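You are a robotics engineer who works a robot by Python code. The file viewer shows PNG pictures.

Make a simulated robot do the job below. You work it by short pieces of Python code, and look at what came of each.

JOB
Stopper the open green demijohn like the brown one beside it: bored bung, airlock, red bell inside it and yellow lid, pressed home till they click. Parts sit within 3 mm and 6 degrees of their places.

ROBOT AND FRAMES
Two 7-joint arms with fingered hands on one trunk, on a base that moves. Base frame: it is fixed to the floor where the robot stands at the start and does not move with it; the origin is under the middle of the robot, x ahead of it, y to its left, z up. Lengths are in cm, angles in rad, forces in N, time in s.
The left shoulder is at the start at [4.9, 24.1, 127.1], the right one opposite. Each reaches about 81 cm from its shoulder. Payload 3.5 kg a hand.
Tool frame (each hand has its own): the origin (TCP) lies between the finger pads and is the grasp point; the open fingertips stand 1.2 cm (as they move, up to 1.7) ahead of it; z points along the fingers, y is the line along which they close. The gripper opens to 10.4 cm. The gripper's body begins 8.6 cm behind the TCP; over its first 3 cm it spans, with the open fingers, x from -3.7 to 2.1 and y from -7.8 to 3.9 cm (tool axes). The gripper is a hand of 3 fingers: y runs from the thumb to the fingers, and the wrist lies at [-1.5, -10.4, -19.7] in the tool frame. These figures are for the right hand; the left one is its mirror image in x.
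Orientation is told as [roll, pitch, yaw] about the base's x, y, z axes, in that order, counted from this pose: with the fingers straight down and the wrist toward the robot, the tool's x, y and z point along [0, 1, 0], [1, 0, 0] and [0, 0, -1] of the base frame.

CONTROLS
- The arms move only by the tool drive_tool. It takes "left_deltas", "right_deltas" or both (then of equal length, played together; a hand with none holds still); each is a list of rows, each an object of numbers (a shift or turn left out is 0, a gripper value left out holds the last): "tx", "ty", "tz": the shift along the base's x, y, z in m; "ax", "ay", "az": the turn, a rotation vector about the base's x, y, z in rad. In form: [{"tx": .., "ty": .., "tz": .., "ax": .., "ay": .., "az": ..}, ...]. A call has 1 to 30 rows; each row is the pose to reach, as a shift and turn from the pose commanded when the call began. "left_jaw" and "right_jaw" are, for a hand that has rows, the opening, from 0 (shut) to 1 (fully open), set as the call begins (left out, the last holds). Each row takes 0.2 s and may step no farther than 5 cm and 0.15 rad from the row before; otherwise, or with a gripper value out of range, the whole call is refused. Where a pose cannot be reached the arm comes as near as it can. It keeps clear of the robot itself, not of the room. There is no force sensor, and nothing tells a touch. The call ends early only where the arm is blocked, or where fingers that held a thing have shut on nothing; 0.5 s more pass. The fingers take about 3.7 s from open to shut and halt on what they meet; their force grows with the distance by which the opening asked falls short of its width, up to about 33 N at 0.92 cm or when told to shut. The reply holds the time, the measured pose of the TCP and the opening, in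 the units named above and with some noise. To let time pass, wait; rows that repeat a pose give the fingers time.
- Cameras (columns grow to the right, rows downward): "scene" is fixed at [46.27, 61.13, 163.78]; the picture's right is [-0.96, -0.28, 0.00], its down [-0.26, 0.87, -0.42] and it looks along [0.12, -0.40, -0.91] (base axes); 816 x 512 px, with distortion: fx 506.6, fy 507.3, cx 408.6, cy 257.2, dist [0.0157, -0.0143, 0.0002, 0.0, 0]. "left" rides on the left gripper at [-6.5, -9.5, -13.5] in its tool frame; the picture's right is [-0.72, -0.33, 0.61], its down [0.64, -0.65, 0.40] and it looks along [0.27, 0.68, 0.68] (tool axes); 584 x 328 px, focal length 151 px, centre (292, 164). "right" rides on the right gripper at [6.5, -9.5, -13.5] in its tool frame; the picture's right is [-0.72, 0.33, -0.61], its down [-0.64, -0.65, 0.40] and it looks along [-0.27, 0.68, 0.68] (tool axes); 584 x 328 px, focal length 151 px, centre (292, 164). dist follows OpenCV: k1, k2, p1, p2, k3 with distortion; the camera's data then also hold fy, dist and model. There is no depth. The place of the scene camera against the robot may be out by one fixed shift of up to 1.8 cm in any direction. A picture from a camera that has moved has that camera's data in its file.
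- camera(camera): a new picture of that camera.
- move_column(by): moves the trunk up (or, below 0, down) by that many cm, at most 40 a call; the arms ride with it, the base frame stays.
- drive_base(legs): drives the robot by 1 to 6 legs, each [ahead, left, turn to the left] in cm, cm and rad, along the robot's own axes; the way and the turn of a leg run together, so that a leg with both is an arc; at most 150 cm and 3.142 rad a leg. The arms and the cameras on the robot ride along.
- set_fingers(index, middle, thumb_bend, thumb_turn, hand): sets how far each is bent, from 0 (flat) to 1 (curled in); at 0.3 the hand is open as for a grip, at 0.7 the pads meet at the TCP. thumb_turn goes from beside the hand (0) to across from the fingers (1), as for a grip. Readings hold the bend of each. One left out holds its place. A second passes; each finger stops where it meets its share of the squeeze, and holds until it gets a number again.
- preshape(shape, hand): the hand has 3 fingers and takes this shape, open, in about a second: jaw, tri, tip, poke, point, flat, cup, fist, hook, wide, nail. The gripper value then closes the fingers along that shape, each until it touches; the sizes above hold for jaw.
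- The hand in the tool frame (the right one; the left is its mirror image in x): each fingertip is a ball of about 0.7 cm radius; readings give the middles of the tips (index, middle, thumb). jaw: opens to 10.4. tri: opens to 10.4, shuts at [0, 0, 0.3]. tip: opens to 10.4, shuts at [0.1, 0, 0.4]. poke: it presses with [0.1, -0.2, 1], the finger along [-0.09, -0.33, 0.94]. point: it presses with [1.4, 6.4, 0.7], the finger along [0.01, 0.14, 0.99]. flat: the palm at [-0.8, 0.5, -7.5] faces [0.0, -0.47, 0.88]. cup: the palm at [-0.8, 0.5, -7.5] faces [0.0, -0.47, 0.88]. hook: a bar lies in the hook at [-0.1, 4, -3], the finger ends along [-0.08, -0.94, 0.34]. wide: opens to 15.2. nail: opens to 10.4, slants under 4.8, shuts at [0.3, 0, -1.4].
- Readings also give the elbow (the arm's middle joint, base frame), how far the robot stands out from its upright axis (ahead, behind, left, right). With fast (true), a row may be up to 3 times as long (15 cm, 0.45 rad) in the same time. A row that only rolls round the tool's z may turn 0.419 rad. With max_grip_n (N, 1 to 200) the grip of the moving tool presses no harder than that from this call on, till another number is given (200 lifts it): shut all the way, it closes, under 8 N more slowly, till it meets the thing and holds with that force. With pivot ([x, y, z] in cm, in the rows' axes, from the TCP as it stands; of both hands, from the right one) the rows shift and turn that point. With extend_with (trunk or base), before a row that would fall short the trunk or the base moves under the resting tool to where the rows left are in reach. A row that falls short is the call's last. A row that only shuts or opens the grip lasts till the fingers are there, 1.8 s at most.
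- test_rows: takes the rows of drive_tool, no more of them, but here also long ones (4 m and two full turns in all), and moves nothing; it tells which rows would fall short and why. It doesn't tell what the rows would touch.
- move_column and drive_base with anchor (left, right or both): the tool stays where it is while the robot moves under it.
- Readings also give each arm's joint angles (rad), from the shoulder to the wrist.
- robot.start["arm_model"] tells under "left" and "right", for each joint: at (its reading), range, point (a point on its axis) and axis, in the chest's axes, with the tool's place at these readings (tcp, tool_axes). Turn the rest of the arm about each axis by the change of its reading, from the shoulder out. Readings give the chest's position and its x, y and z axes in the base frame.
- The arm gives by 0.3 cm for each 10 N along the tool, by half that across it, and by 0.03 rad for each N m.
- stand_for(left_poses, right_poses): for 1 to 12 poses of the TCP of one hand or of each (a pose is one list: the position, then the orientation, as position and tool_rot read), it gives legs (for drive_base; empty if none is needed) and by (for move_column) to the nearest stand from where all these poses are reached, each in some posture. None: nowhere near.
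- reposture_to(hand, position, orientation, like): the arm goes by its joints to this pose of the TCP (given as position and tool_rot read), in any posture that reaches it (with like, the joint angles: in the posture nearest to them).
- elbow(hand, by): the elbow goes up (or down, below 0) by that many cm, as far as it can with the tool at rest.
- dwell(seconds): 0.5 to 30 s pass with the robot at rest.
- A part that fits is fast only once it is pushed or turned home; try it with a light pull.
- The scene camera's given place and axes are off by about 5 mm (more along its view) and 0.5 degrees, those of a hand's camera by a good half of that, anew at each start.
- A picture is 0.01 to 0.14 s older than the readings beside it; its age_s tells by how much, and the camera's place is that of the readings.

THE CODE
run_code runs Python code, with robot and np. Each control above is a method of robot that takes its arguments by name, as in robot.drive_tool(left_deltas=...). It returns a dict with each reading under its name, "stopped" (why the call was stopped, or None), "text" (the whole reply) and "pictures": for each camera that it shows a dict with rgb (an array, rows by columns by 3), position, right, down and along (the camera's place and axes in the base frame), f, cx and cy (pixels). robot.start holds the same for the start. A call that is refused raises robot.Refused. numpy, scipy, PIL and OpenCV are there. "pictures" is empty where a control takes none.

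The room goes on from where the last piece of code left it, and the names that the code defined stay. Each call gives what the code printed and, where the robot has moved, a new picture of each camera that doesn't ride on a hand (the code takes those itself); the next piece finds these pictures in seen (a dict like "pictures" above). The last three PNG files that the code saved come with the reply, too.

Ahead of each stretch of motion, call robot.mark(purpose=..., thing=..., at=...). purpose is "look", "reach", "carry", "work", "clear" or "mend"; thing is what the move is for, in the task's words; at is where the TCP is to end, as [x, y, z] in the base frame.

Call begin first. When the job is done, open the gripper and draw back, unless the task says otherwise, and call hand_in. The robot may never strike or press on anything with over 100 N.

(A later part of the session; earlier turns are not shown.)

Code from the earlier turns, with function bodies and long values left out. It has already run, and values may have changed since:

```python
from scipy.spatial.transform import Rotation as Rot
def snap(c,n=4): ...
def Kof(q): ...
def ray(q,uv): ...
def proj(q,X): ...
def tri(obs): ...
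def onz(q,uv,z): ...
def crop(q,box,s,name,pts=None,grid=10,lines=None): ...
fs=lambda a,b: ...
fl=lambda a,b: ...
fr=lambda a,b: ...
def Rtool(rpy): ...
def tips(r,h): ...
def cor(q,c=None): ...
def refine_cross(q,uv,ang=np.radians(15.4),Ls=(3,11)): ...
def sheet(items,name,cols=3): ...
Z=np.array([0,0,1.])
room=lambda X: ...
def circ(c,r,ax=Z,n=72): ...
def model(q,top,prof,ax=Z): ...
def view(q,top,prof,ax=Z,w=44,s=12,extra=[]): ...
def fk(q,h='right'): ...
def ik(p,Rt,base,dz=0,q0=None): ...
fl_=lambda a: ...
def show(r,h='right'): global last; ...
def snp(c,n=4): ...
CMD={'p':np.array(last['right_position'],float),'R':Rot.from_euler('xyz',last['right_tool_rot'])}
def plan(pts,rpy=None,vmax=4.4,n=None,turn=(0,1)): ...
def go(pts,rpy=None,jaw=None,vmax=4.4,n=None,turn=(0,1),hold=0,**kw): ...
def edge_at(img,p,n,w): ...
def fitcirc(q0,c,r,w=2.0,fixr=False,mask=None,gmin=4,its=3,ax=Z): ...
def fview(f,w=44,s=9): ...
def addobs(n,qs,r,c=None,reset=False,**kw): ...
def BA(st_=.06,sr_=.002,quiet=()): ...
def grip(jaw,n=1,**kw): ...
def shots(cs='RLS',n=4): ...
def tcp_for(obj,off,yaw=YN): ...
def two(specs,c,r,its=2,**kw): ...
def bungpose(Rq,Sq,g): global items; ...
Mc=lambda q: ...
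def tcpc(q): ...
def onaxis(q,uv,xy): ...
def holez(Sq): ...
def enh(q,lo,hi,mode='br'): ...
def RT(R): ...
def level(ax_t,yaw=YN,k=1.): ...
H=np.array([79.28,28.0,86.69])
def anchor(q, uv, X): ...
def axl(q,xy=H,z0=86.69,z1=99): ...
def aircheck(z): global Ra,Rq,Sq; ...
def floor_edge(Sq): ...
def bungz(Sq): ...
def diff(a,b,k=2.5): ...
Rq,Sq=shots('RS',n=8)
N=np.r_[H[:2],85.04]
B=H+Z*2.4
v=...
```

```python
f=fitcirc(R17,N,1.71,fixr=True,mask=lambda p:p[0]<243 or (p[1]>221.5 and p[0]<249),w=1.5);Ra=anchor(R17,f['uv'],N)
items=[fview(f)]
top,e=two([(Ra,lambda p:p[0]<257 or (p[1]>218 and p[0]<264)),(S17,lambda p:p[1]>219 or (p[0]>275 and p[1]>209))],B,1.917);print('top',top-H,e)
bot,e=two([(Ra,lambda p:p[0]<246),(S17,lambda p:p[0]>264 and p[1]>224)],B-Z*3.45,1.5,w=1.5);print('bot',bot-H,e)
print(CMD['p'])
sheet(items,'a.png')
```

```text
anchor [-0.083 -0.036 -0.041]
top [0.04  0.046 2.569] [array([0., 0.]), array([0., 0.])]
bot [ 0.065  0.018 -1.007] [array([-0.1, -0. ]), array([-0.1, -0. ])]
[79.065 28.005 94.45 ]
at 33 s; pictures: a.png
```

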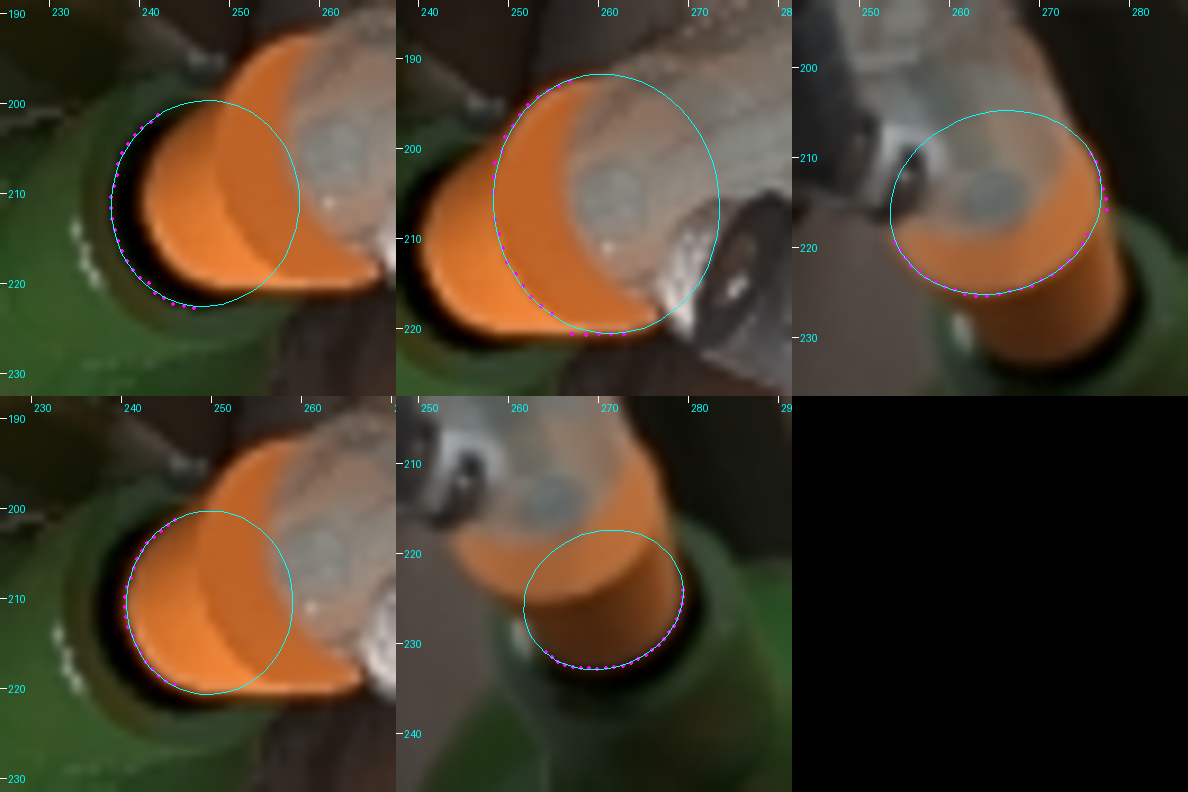

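```python
r=go([[79.03,27.98,91.12]],n=7)
aircheck(94.35);print(bungz(Sq),floor_edge(Sq))
```

```text
stopped None t 34.6 pos [79.21, 28.25, 91.99] rot [-0.038, 0.009, 1.447] open 2.62
 tips [[0.66, 1.79, 0.42], [-1.08, 1.89, 0.5], [0.11, -2.37, 0.27]] bend [0.62, 0.61, 0.57, 1.0] 
 q [1.274, 0.923, -1.506, 1.391, 1.798, -0.759, -0.763] elbow [60.17, -1.29, 119.52] base [19.51, 30.4, 0.437] chest [21.58, 31.78, 127.27]
 rows 7 meas-cmd [0.18 0.27 0.87] [ 0.003 -0.009 -0.003]
shots 18
tcp [79.244 28.19  91.916] [0.214 0.21  0.796]
anchor [-0.086  0.079 -0.004]
bung uv [261.075 205.683]
(array([79.293, 28.013, 86.677]), array([269.305, 222.312])) (array([79.29 , 28.011, 88.57 ]), array([266.507, 216.827]))
at 35 s; pictures: scene, a.png
```

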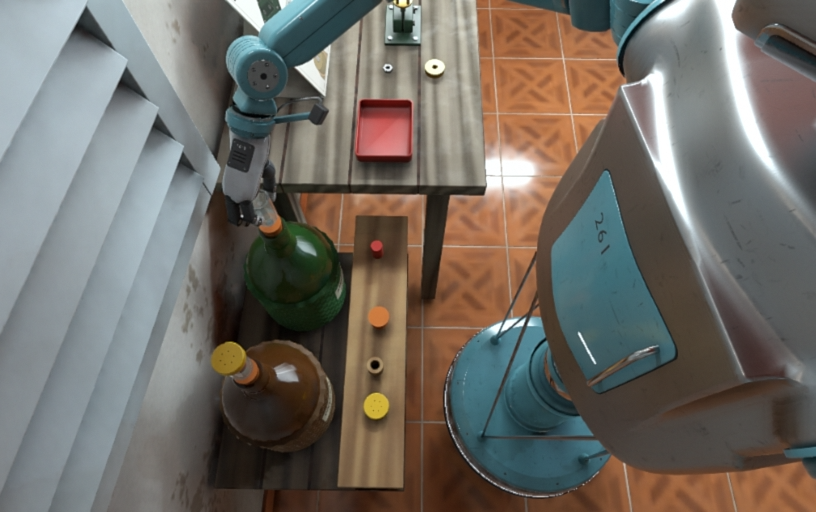

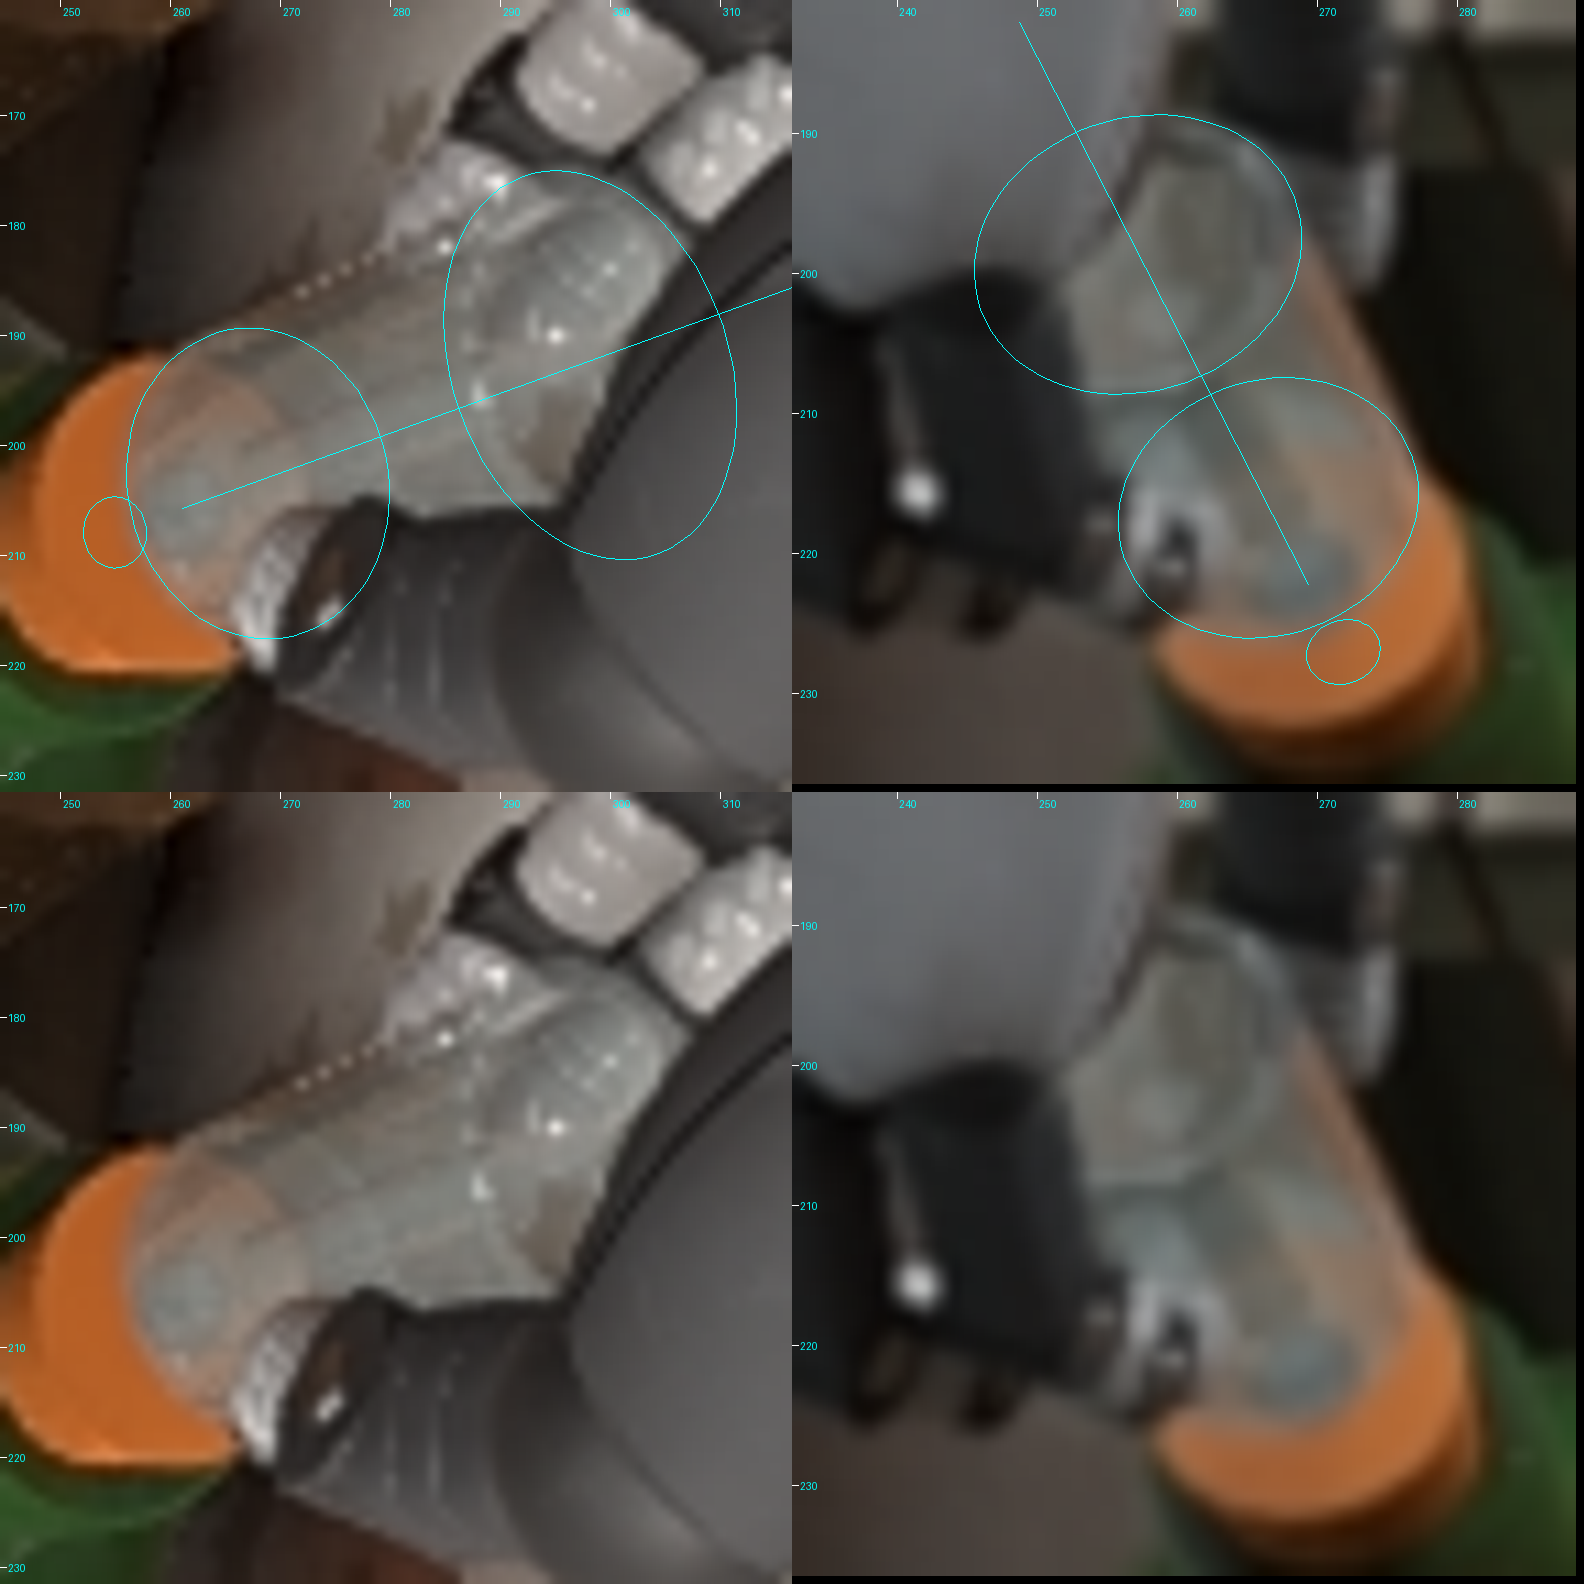

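```python
def zrows(dzs,**kw):
    r=robot.drive_tool(right_deltas=[{'tz':float(d/100)} for d in dzs],**kw);CMD['p']=CMD['p']+Z*dzs[-1];show(r)
    print(' meas-cmd',(np.array(r['right_position'])-CMD['p']).round(2))
    if r['stopped']: print(r['text'])
    return r
robot.mark(purpose='work',thing='airlock',at=fl_(CMD['p']+Z*1.3))
r=zrows([.35,.6,.7,.75,.9,1.1,1.3],max_grip_n=2)
aircheck(94.35);print(bungz(Sq),floor_edge(Sq))
```

```text
stopped None t 36.3 pos [79.03, 27.93, 92.48] rot [-0.033, 0.014, 1.446] open 2.79
 tips [[0.52, 1.94, 0.52], [-1.19, 1.99, 0.41], [0.09, -2.49, 0.28]] bend [0.6, 0.6, 0.57, 1.0] 
 q [1.285, 0.937, -1.504, 1.415, 1.789, -0.773, -0.742] elbow [60.25, -1.85, 120.31] base [19.51, 30.41, 0.437] chest [21.75, 31.78, 127.25]
 meas-cmd [ 0.   -0.05  0.06]
shots 19
tcp [78.867 28.093 92.483] [-0.163  0.113  0.063]
anchor [ 0.025 -0.011  0.006]
bung uv [261.285 206.17 ]
(array([79.221, 27.941, 87.075]), array([269.283, 220.918])) (array([79.168, 27.886, 88.977]), array([266.873, 215.168]))
at 36 s; pictures: scene, a.png
```

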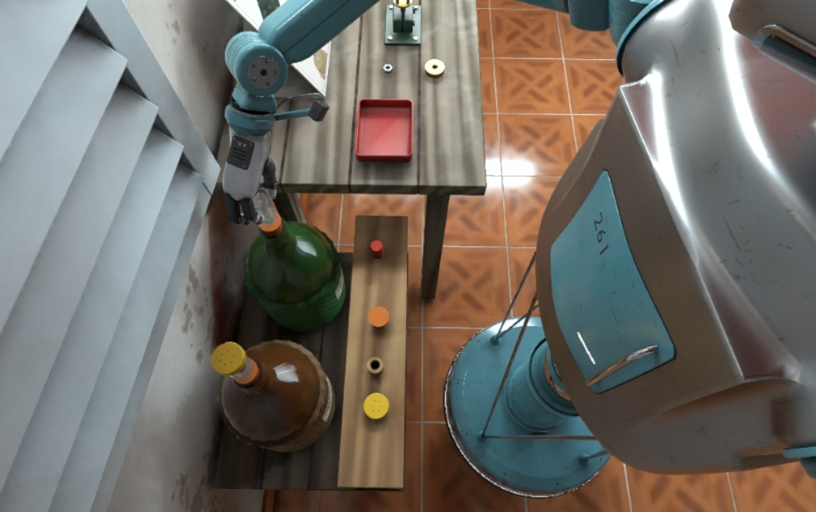

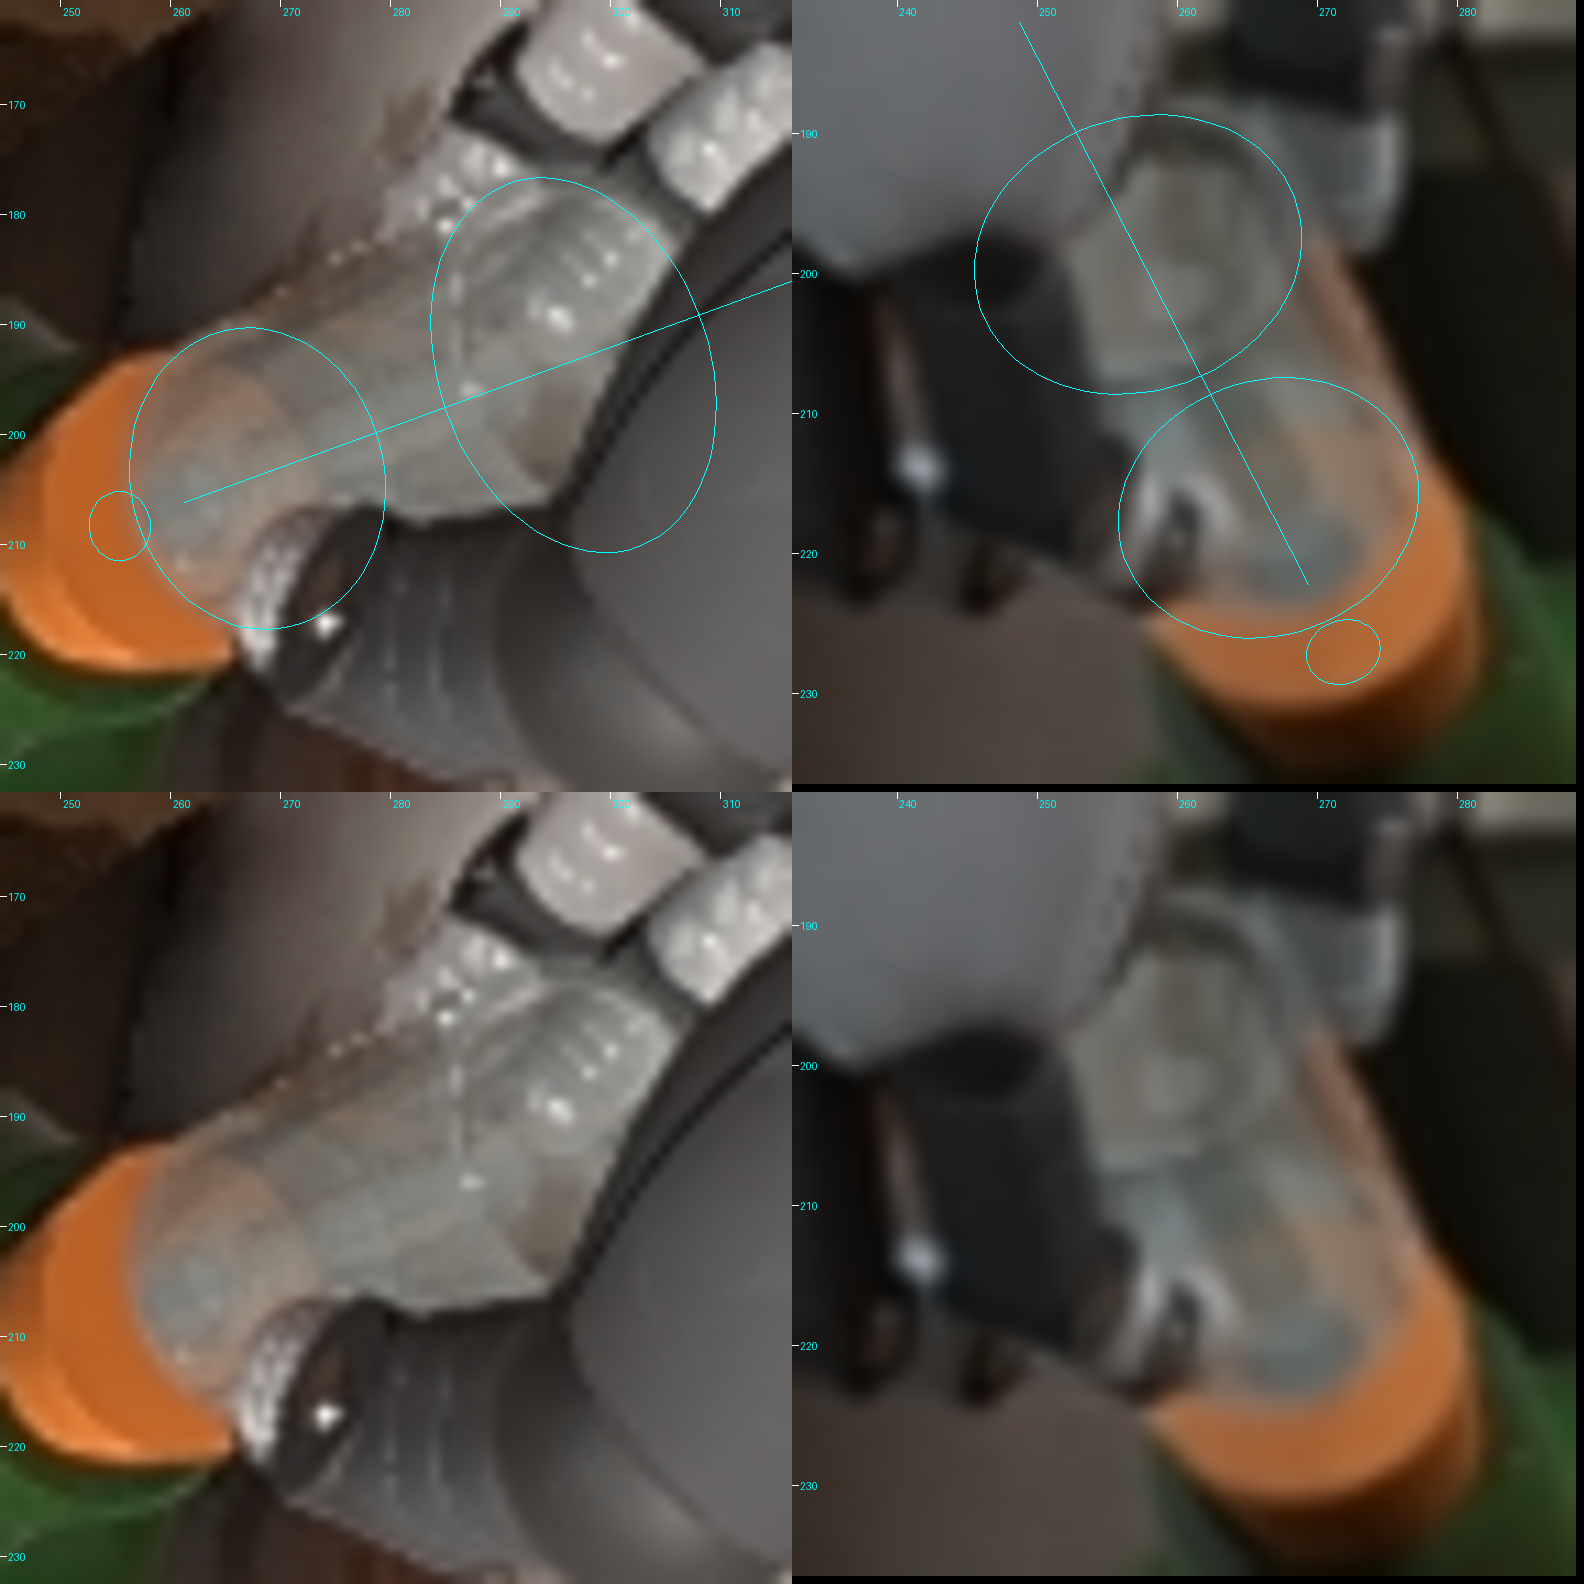

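```python
robot.mark(purpose='mend',thing='bored bung with airlock',at=fl_([79.05,28.0,91.9]))
r=zrows([0.1,.6,1.4,2.2,2.7,2.9],max_grip_n=25,right_jaw=0.)
def pair(dz):
    global items,Rq,Sq,Ra
    Rq,Sq=shots('RS',n=8);print('tcp',tcpc(Rq)[0],tcpc(Rq)[0]-CMD['p'],'cmd',CMD['p'])
    c=proj(cor(Rq),N)[0]
    f=fitcirc(Rq,N,1.71,fixr=True,mask=lambda p:p[0]<c[0]-4 or (p[1]>c[1]+10.5 and p[0]<c[0]+2),w=1.5);Ra=anchor(Rq,f['uv'],N)
    items=[fview(f)];B=H+Z*dz;cs=proj(cor(Sq),B)[0];cb=proj(cor(Sq),B-Z*3.5)[0]
    top,e=two([(Ra,lambda p:p[0]<257 or (p[1]>218 and p[0]<264)),(Sq,lambda p:p[1]>cs[1]+4 or (p[0]>cs[0]+10 and p[1]>cs[1]-6))],B,1.917);print('top',top-H,e,'uv in hand',proj(cor(Ra),top))
    bot,e=two([(Ra,lambda p:p[0]<246),(Sq,lambda p:p[0]>cb[0]-6 and p[1]>cb[1]-1)],B-Z*3.5,1.5,w=1.5);print('bot',bot-H,e)
    items+=[view(cor(q),np.r_[H[:2],top[2]],[(0,1.917),(-1.9,1.76),(-7.65,1.8)],w=66,s=6) for q in(Ra,Sq)]
    sheet(items,'a.png',4);return top,bot
top,bot=pair(3.35)
```

```text
stopped None t 37.8 pos [79.07, 27.99, 95.31] rot [-0.033, 0.014, 1.446] open 2.15
 tips [[0.6, 1.88, 0.38], [-1.19, 1.89, 0.38], [0.06, -2.11, 0.36]] bend [0.61, 0.6, 0.59, 1.0] 
 q [1.332, 0.965, -1.485, 1.464, 1.777, -0.827, -0.695] elbow [60.2, -2.5, 121.47] base [19.52, 30.41, 0.437] chest [21.79, 31.79, 127.24]
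 meas-cmd [ 0.04  0.01 -0.01]
shots 20
tcp [78.931 28.06  95.461] [-0.099  0.08   0.141] cmd [79.03 27.98 95.32]
anchor [0.046 0.099 0.048]
top [-0.108 -0.011  3.42 ] [array([-0.2, -0.1]), array([-0.2, -0.1])] uv in hand [[261.397 205.601]]
bot [-0.029 -0.061 -0.256] [array([-0.2, -0.1]), array([-0.2, -0.1])]
at 38 s; pictures: scene, a.png
```

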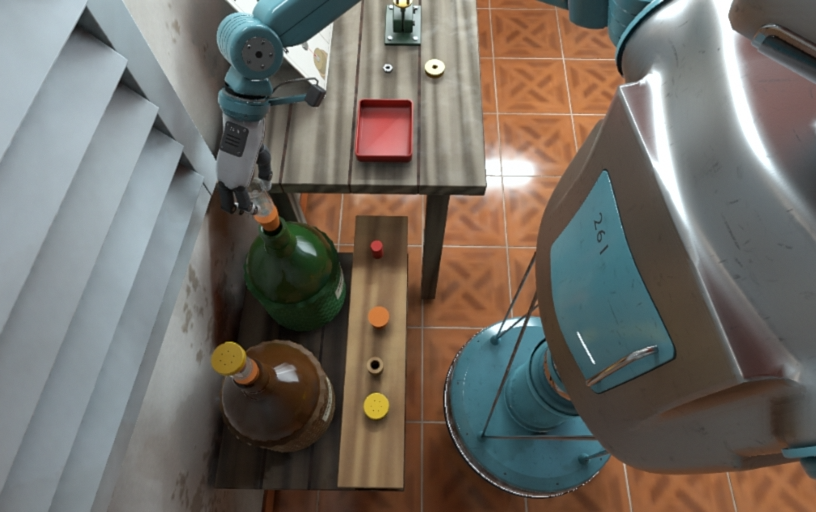

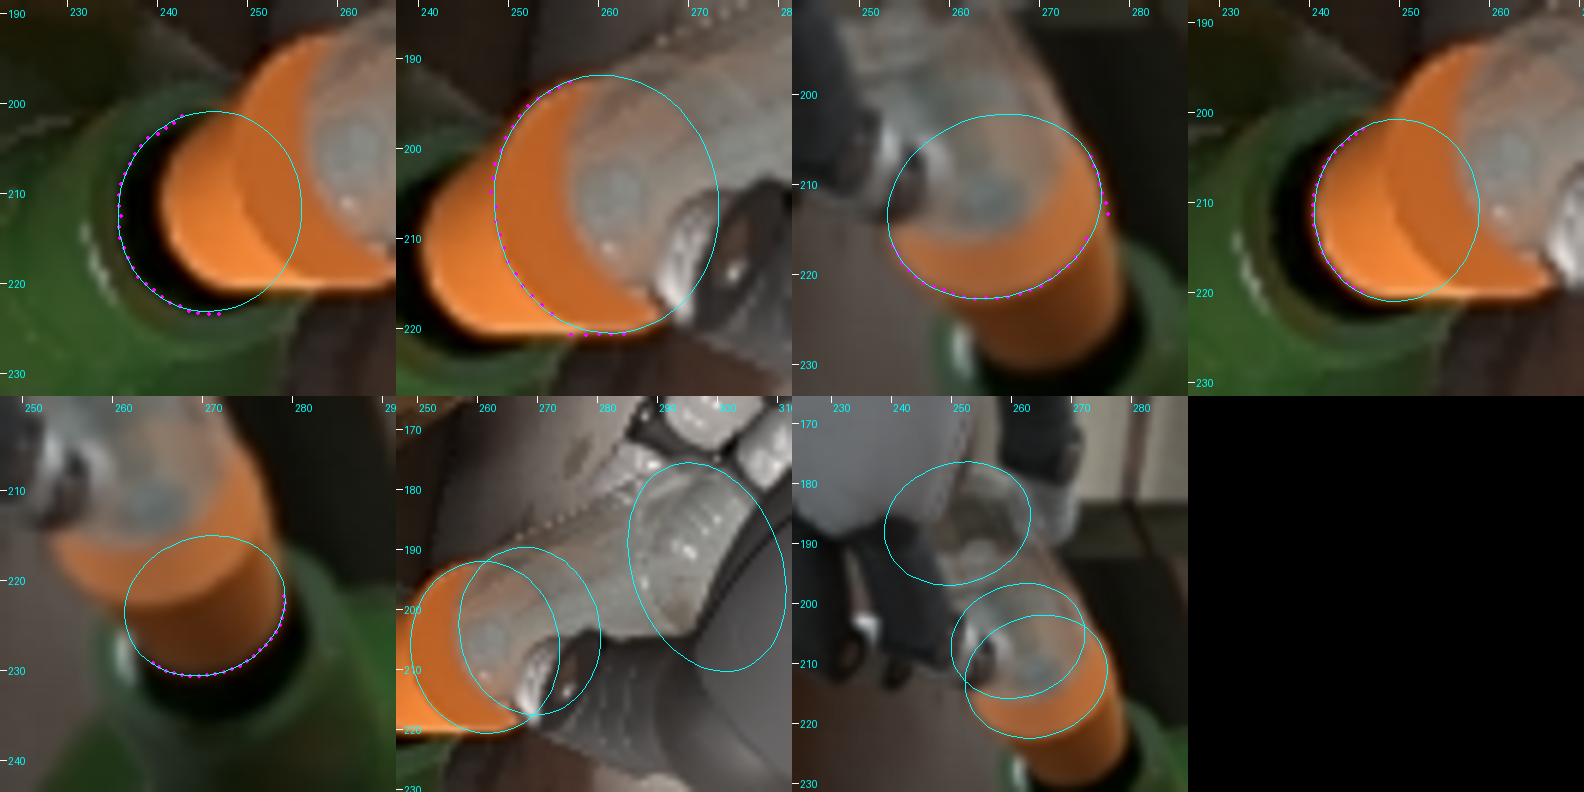

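```python
dR=Rot.from_rotvec([0,.011,0]);Rn=dR*CMD['R']
p1=CMD['p']+[.10+.058,.02,0]
r=go([p1-Z*.8,np.r_[p1[:2],92.2]],Rn,n=5,turn=(0,.3))
def state():
    global Rq,Sq
    Rq,Sq=shots('RS',n=10);print('tcp-cmd',tcpc(Rq)[0]-CMD['p'],'cmd',CMD['p'])
    f=fitcirc(Rq,H,1.917,fixr=True,mask=lambda p:p[0]<256 or (p[1]>217 and p[0]<264));print('bung uv',f['uv'])
    print('bung',*bungz(Sq),'floor',*floor_edge(Sq))
state()
sheet([(S18,(235,180,305,250),8),(Sq,(235,180,305,250),8),(diff(Sq,S18),(235,180,305,250),8),(R18,(235,165,305,235),8),(Rq,(235,165,305,235),8),(diff(Rq,R18),(235,165,305,235),8)],'a.png')
```

```text
stopped None t 39.3 pos [79.21, 28.04, 92.28] rot [-0.014, 0.016, 1.447] open 2.14
 tips [[0.69, 1.89, 0.44], [-1.02, 1.83, 0.39], [0.1, -2.31, 0.27]] bend [0.61, 0.6, 0.59, 1.0] 
 q [1.267, 0.923, -1.477, 1.384, 1.799, -0.801, -0.761] elbow [60.31, -1.34, 119.43] base [19.52, 30.41, 0.437] chest [21.79, 31.79, 127.24]
 rows 5 meas-cmd [0.02 0.04 0.08] [-0.001  0.004 -0.003]
shots 21
tcp-cmd [-0.027 -0.007  0.04 ] cmd [79.188 28.    92.2  ]
bung uv [261.518 205.485]
bung [79.262 27.981 86.939] [269.167 221.453] floor [79.273 27.993 88.817] [266.273 216.03 ]
at 39 s; pictures: scene, a.png
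```

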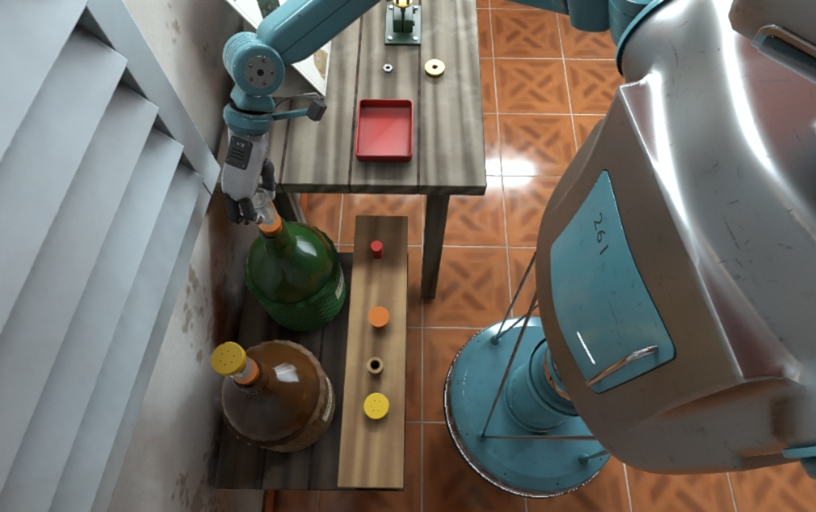

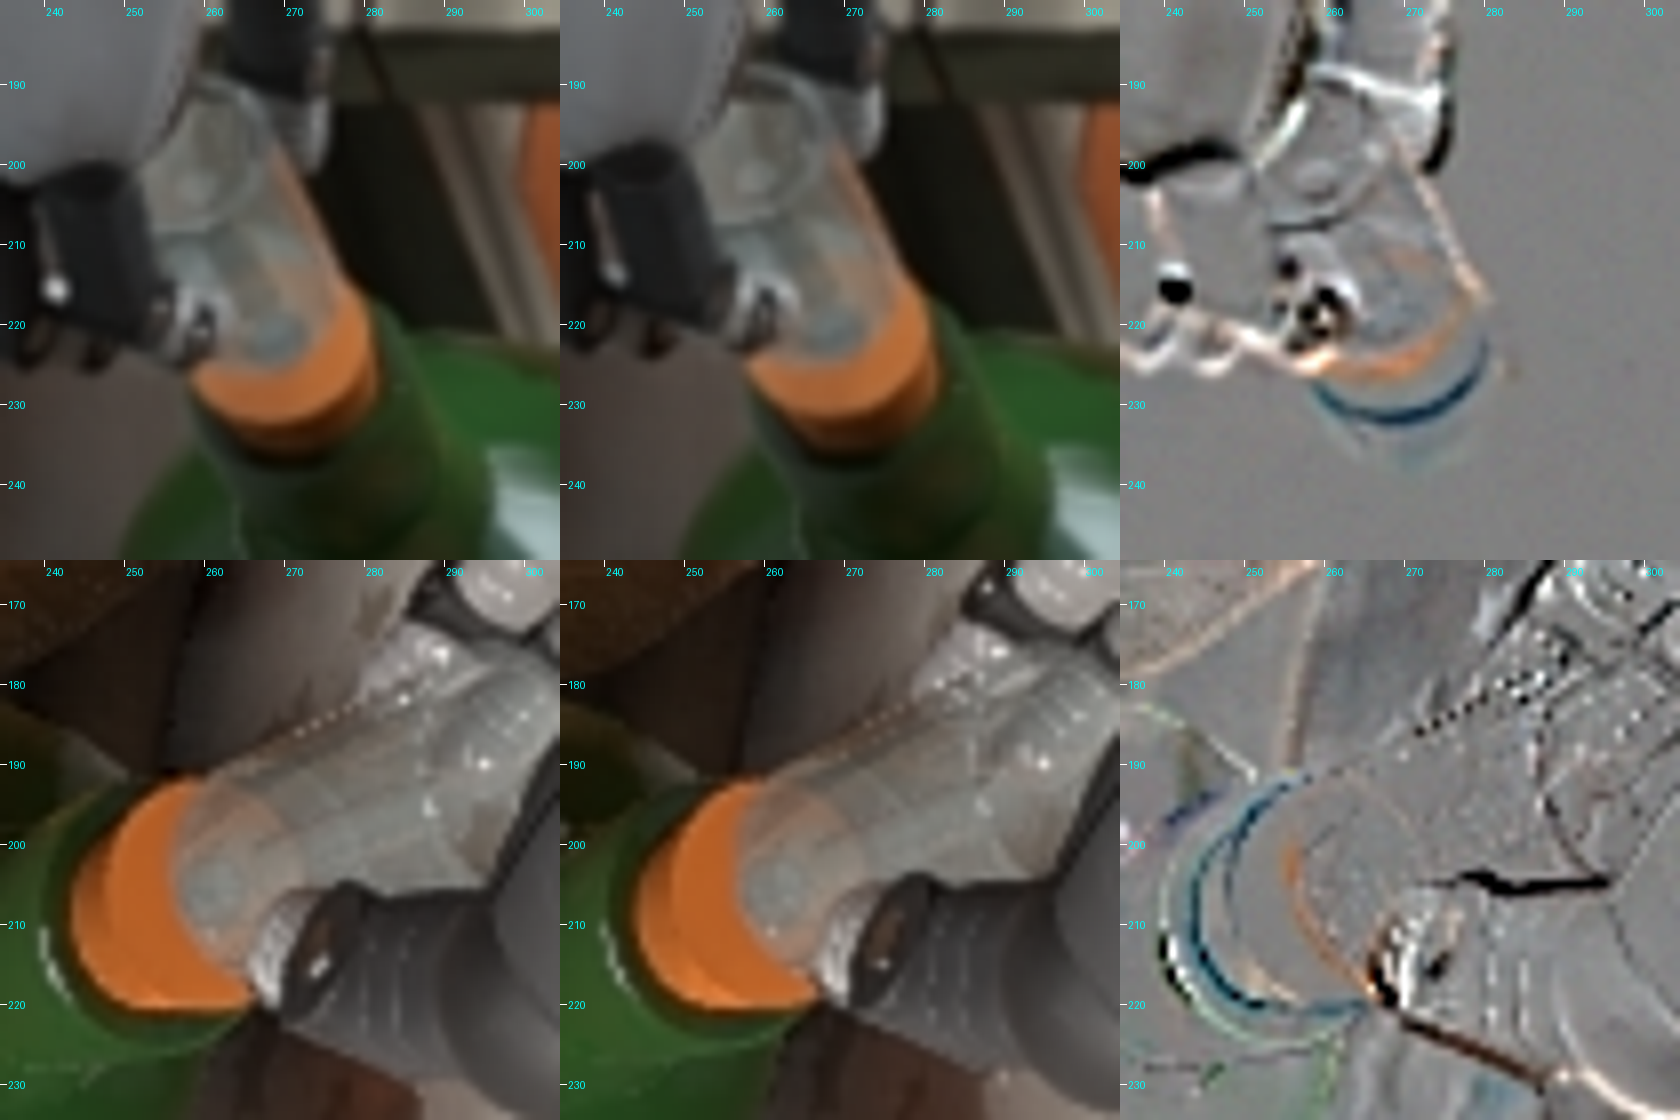

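```python
r=zrows([-.25,-.55,-.9,-1.2,-1.4])
state()
sheet([(S18,(235,180,305,250),8),(Sq,(235,180,305,250),8),(diff(Sq,S18),(235,180,305,250),8),(R18,(235,165,305,235),8),(Rq,(235,165,305,235),8),(diff(Rq,R18),(235,165,305,235),8)],'a.png')
```

```text
stopped None t 40.5 pos [79.15, 28.18, 92.08] rot [-0.019, 0.014, 1.444] open 2.24
 tips [[0.7, 1.72, 0.42], [-0.95, 1.85, 0.44], [0.1, -2.37, 0.34]] bend [0.62, 0.61, 0.58, 1.0] 
 q [1.255, 0.911, -1.47, 1.367, 1.799, -0.794, -0.771] elbow [60.34, -1.19, 119.48] base [19.51, 30.4, 0.437] chest [21.58, 31.7, 127.08]
 meas-cmd [-0.04  0.18  1.28]
shots 22
tcp-cmd [0.092 0.068 1.054] cmd [79.188 28.    90.8  ]
bung uv [261.763 206.048]
bung [79.296 28.016 86.675] [269.286 222.328] floor [79.318 28.039 88.556] [266.308 216.971]
at 41 s; pictures: scene, a.png
```

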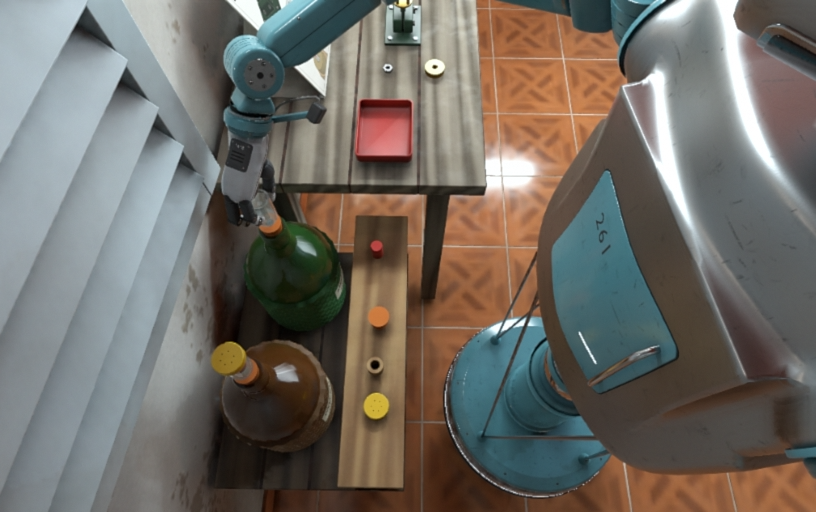

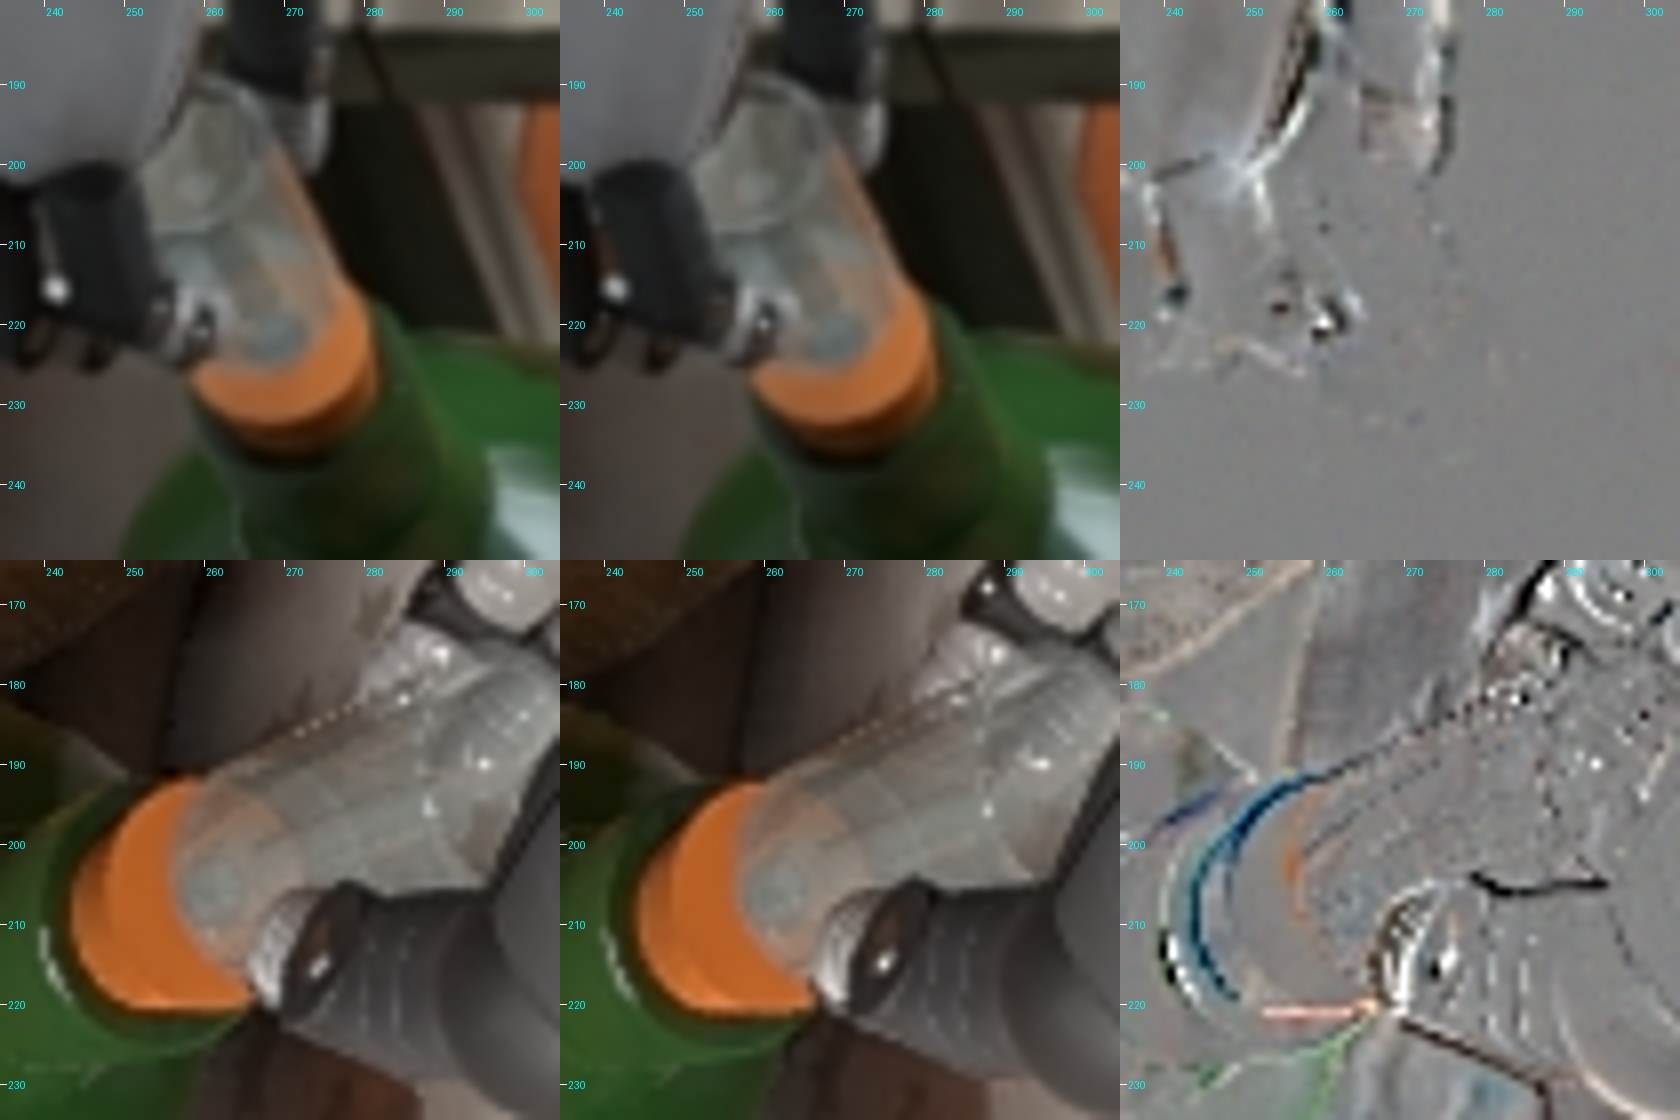

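```python
r=zrows([.4,.8,1.05,1.17,1.22])
state()
sheet([(S22,(235,180,305,250),8),(Sq,(235,180,305,250),8),(diff(Sq,S22),(235,180,305,250),8),(R21,(235,165,305,235),8),(Rq,(235,165,305,235),8),(diff(Rq,R21),(235,165,305,235),8)],'a.png')
```

```text
stopped None t 41.7 pos [79.14, 27.92, 92.09] rot [-0.016, 0.019, 1.448] open 2.23
 tips [[0.74, 1.82, 0.39], [-0.95, 1.85, 0.44], [0.15, -2.28, 0.24]] bend [0.62, 0.61, 0.58, 1.0] 
 q [1.283, 0.92, -1.508, 1.379, 1.815, -0.787, -0.766] elbow [60.54, -1.56, 119.75] base [19.52, 30.41, 0.437] chest [21.8, 31.83, 127.15]
 meas-cmd [-0.05 -0.08  0.07]
shots 23
tcp-cmd [0.015 0.159 0.033] cmd [79.188 28.    92.02 ]
bung uv [261.736 205.775]
bung [79.287 28.008 86.689] [269.331 222.258] floor [79.318 28.039 88.572] [266.284 216.925]
at 42 s; pictures: scene, a.png
```

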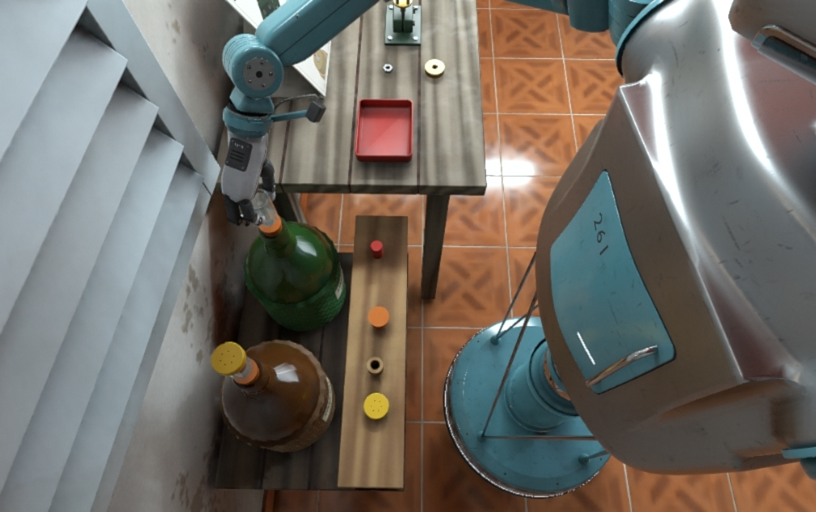

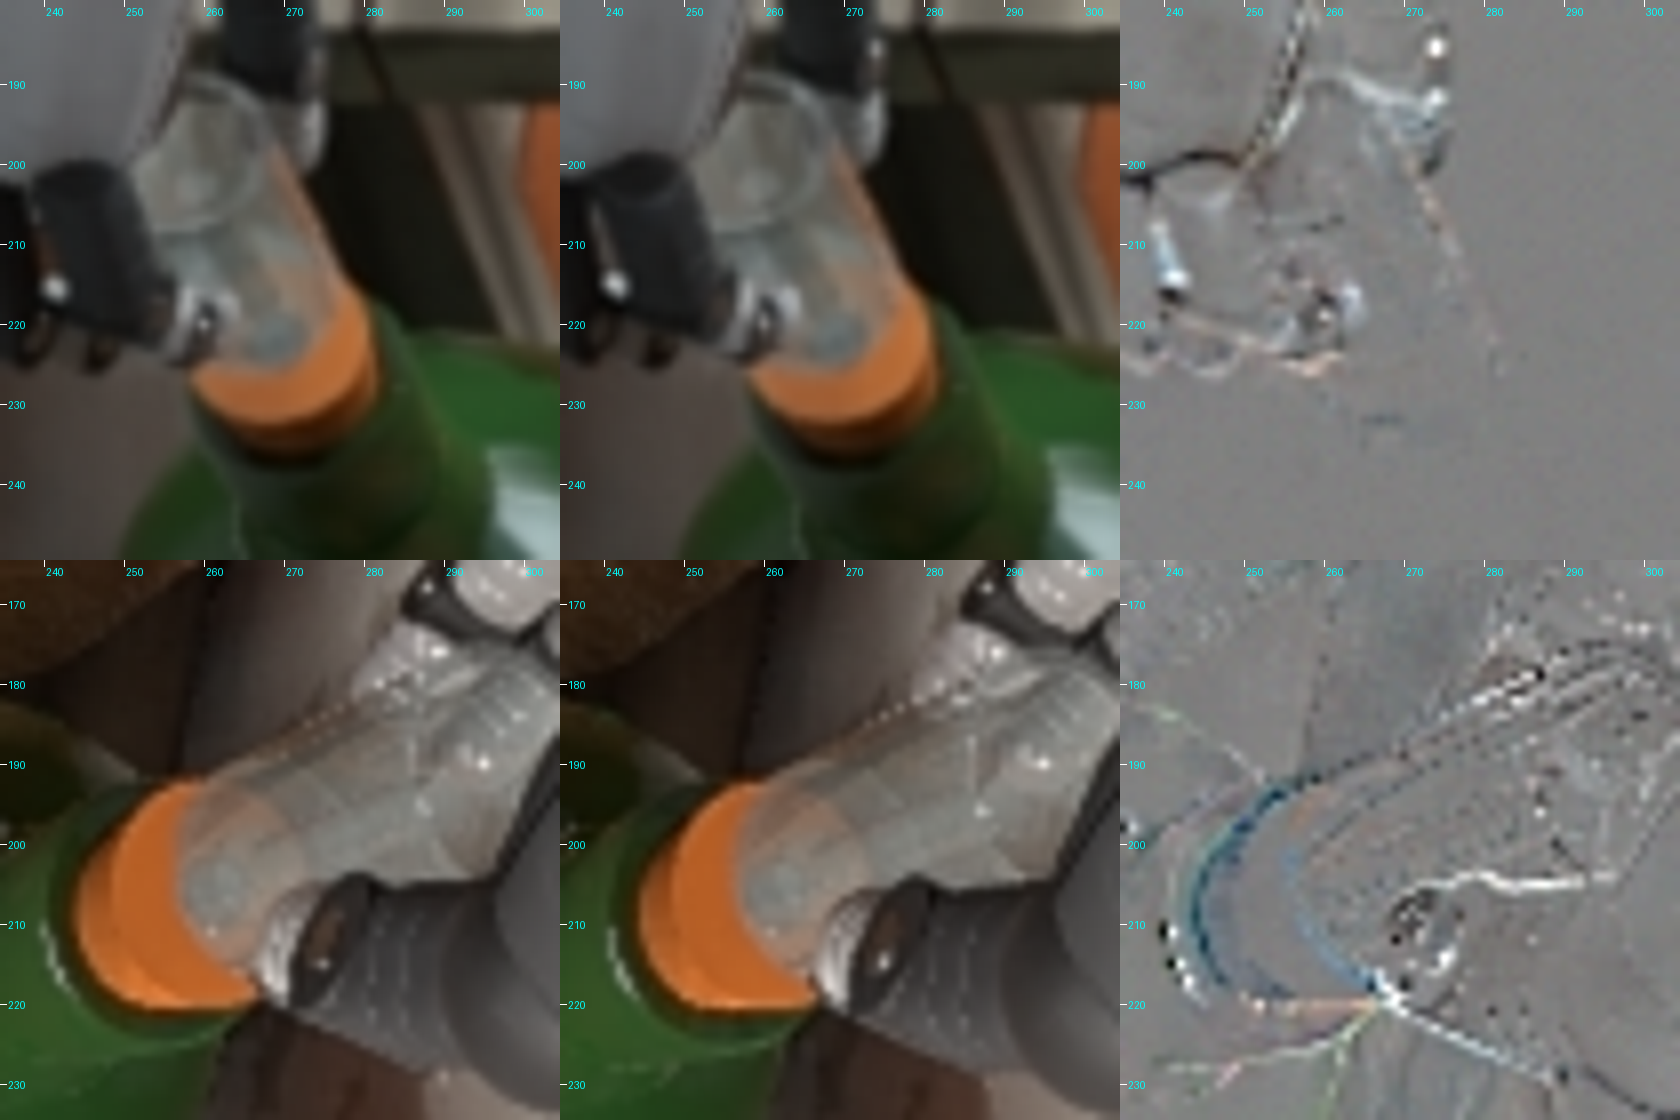

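```python
r=zrows([.04,.08])
state()
sheet([(S23,(215,100,335,250),4),(Sq,(215,100,335,250),4),(diff(Sq,S23,4),(215,100,335,250),4),(R23,(235,165,305,235),7),(Rq,(235,165,305,235),7),(diff(Rq,R23,4),(235,165,305,235),7)],'a.png')
```

```text
stopped None t 42.2 pos [79.14, 27.91, 92.11] rot [-0.016, 0.017, 1.445] open 2.23
 tips [[0.74, 1.82, 0.39], [-0.95, 1.85, 0.44], [0.15, -2.28, 0.24]] bend [0.62, 0.61, 0.58, 1.0] 
 q [1.285, 0.92, -1.508, 1.379, 1.815, -0.787, -0.766] elbow [60.45, -1.45, 120.05] base [19.52, 30.41, 0.437] chest [21.8, 31.81, 127.15]
 meas-cmd [-0.05 -0.09  0.01]
shots 24
tcp-cmd [ 0.008  0.144 -0.027] cmd [79.188 28.    92.1  ]
bung uv [261.739 205.811]
bung [79.288 28.008 86.691] [269.322 222.254] floor [79.306 28.027 88.571] [266.381 216.882]
at 42 s; pictures: scene, a.png
```

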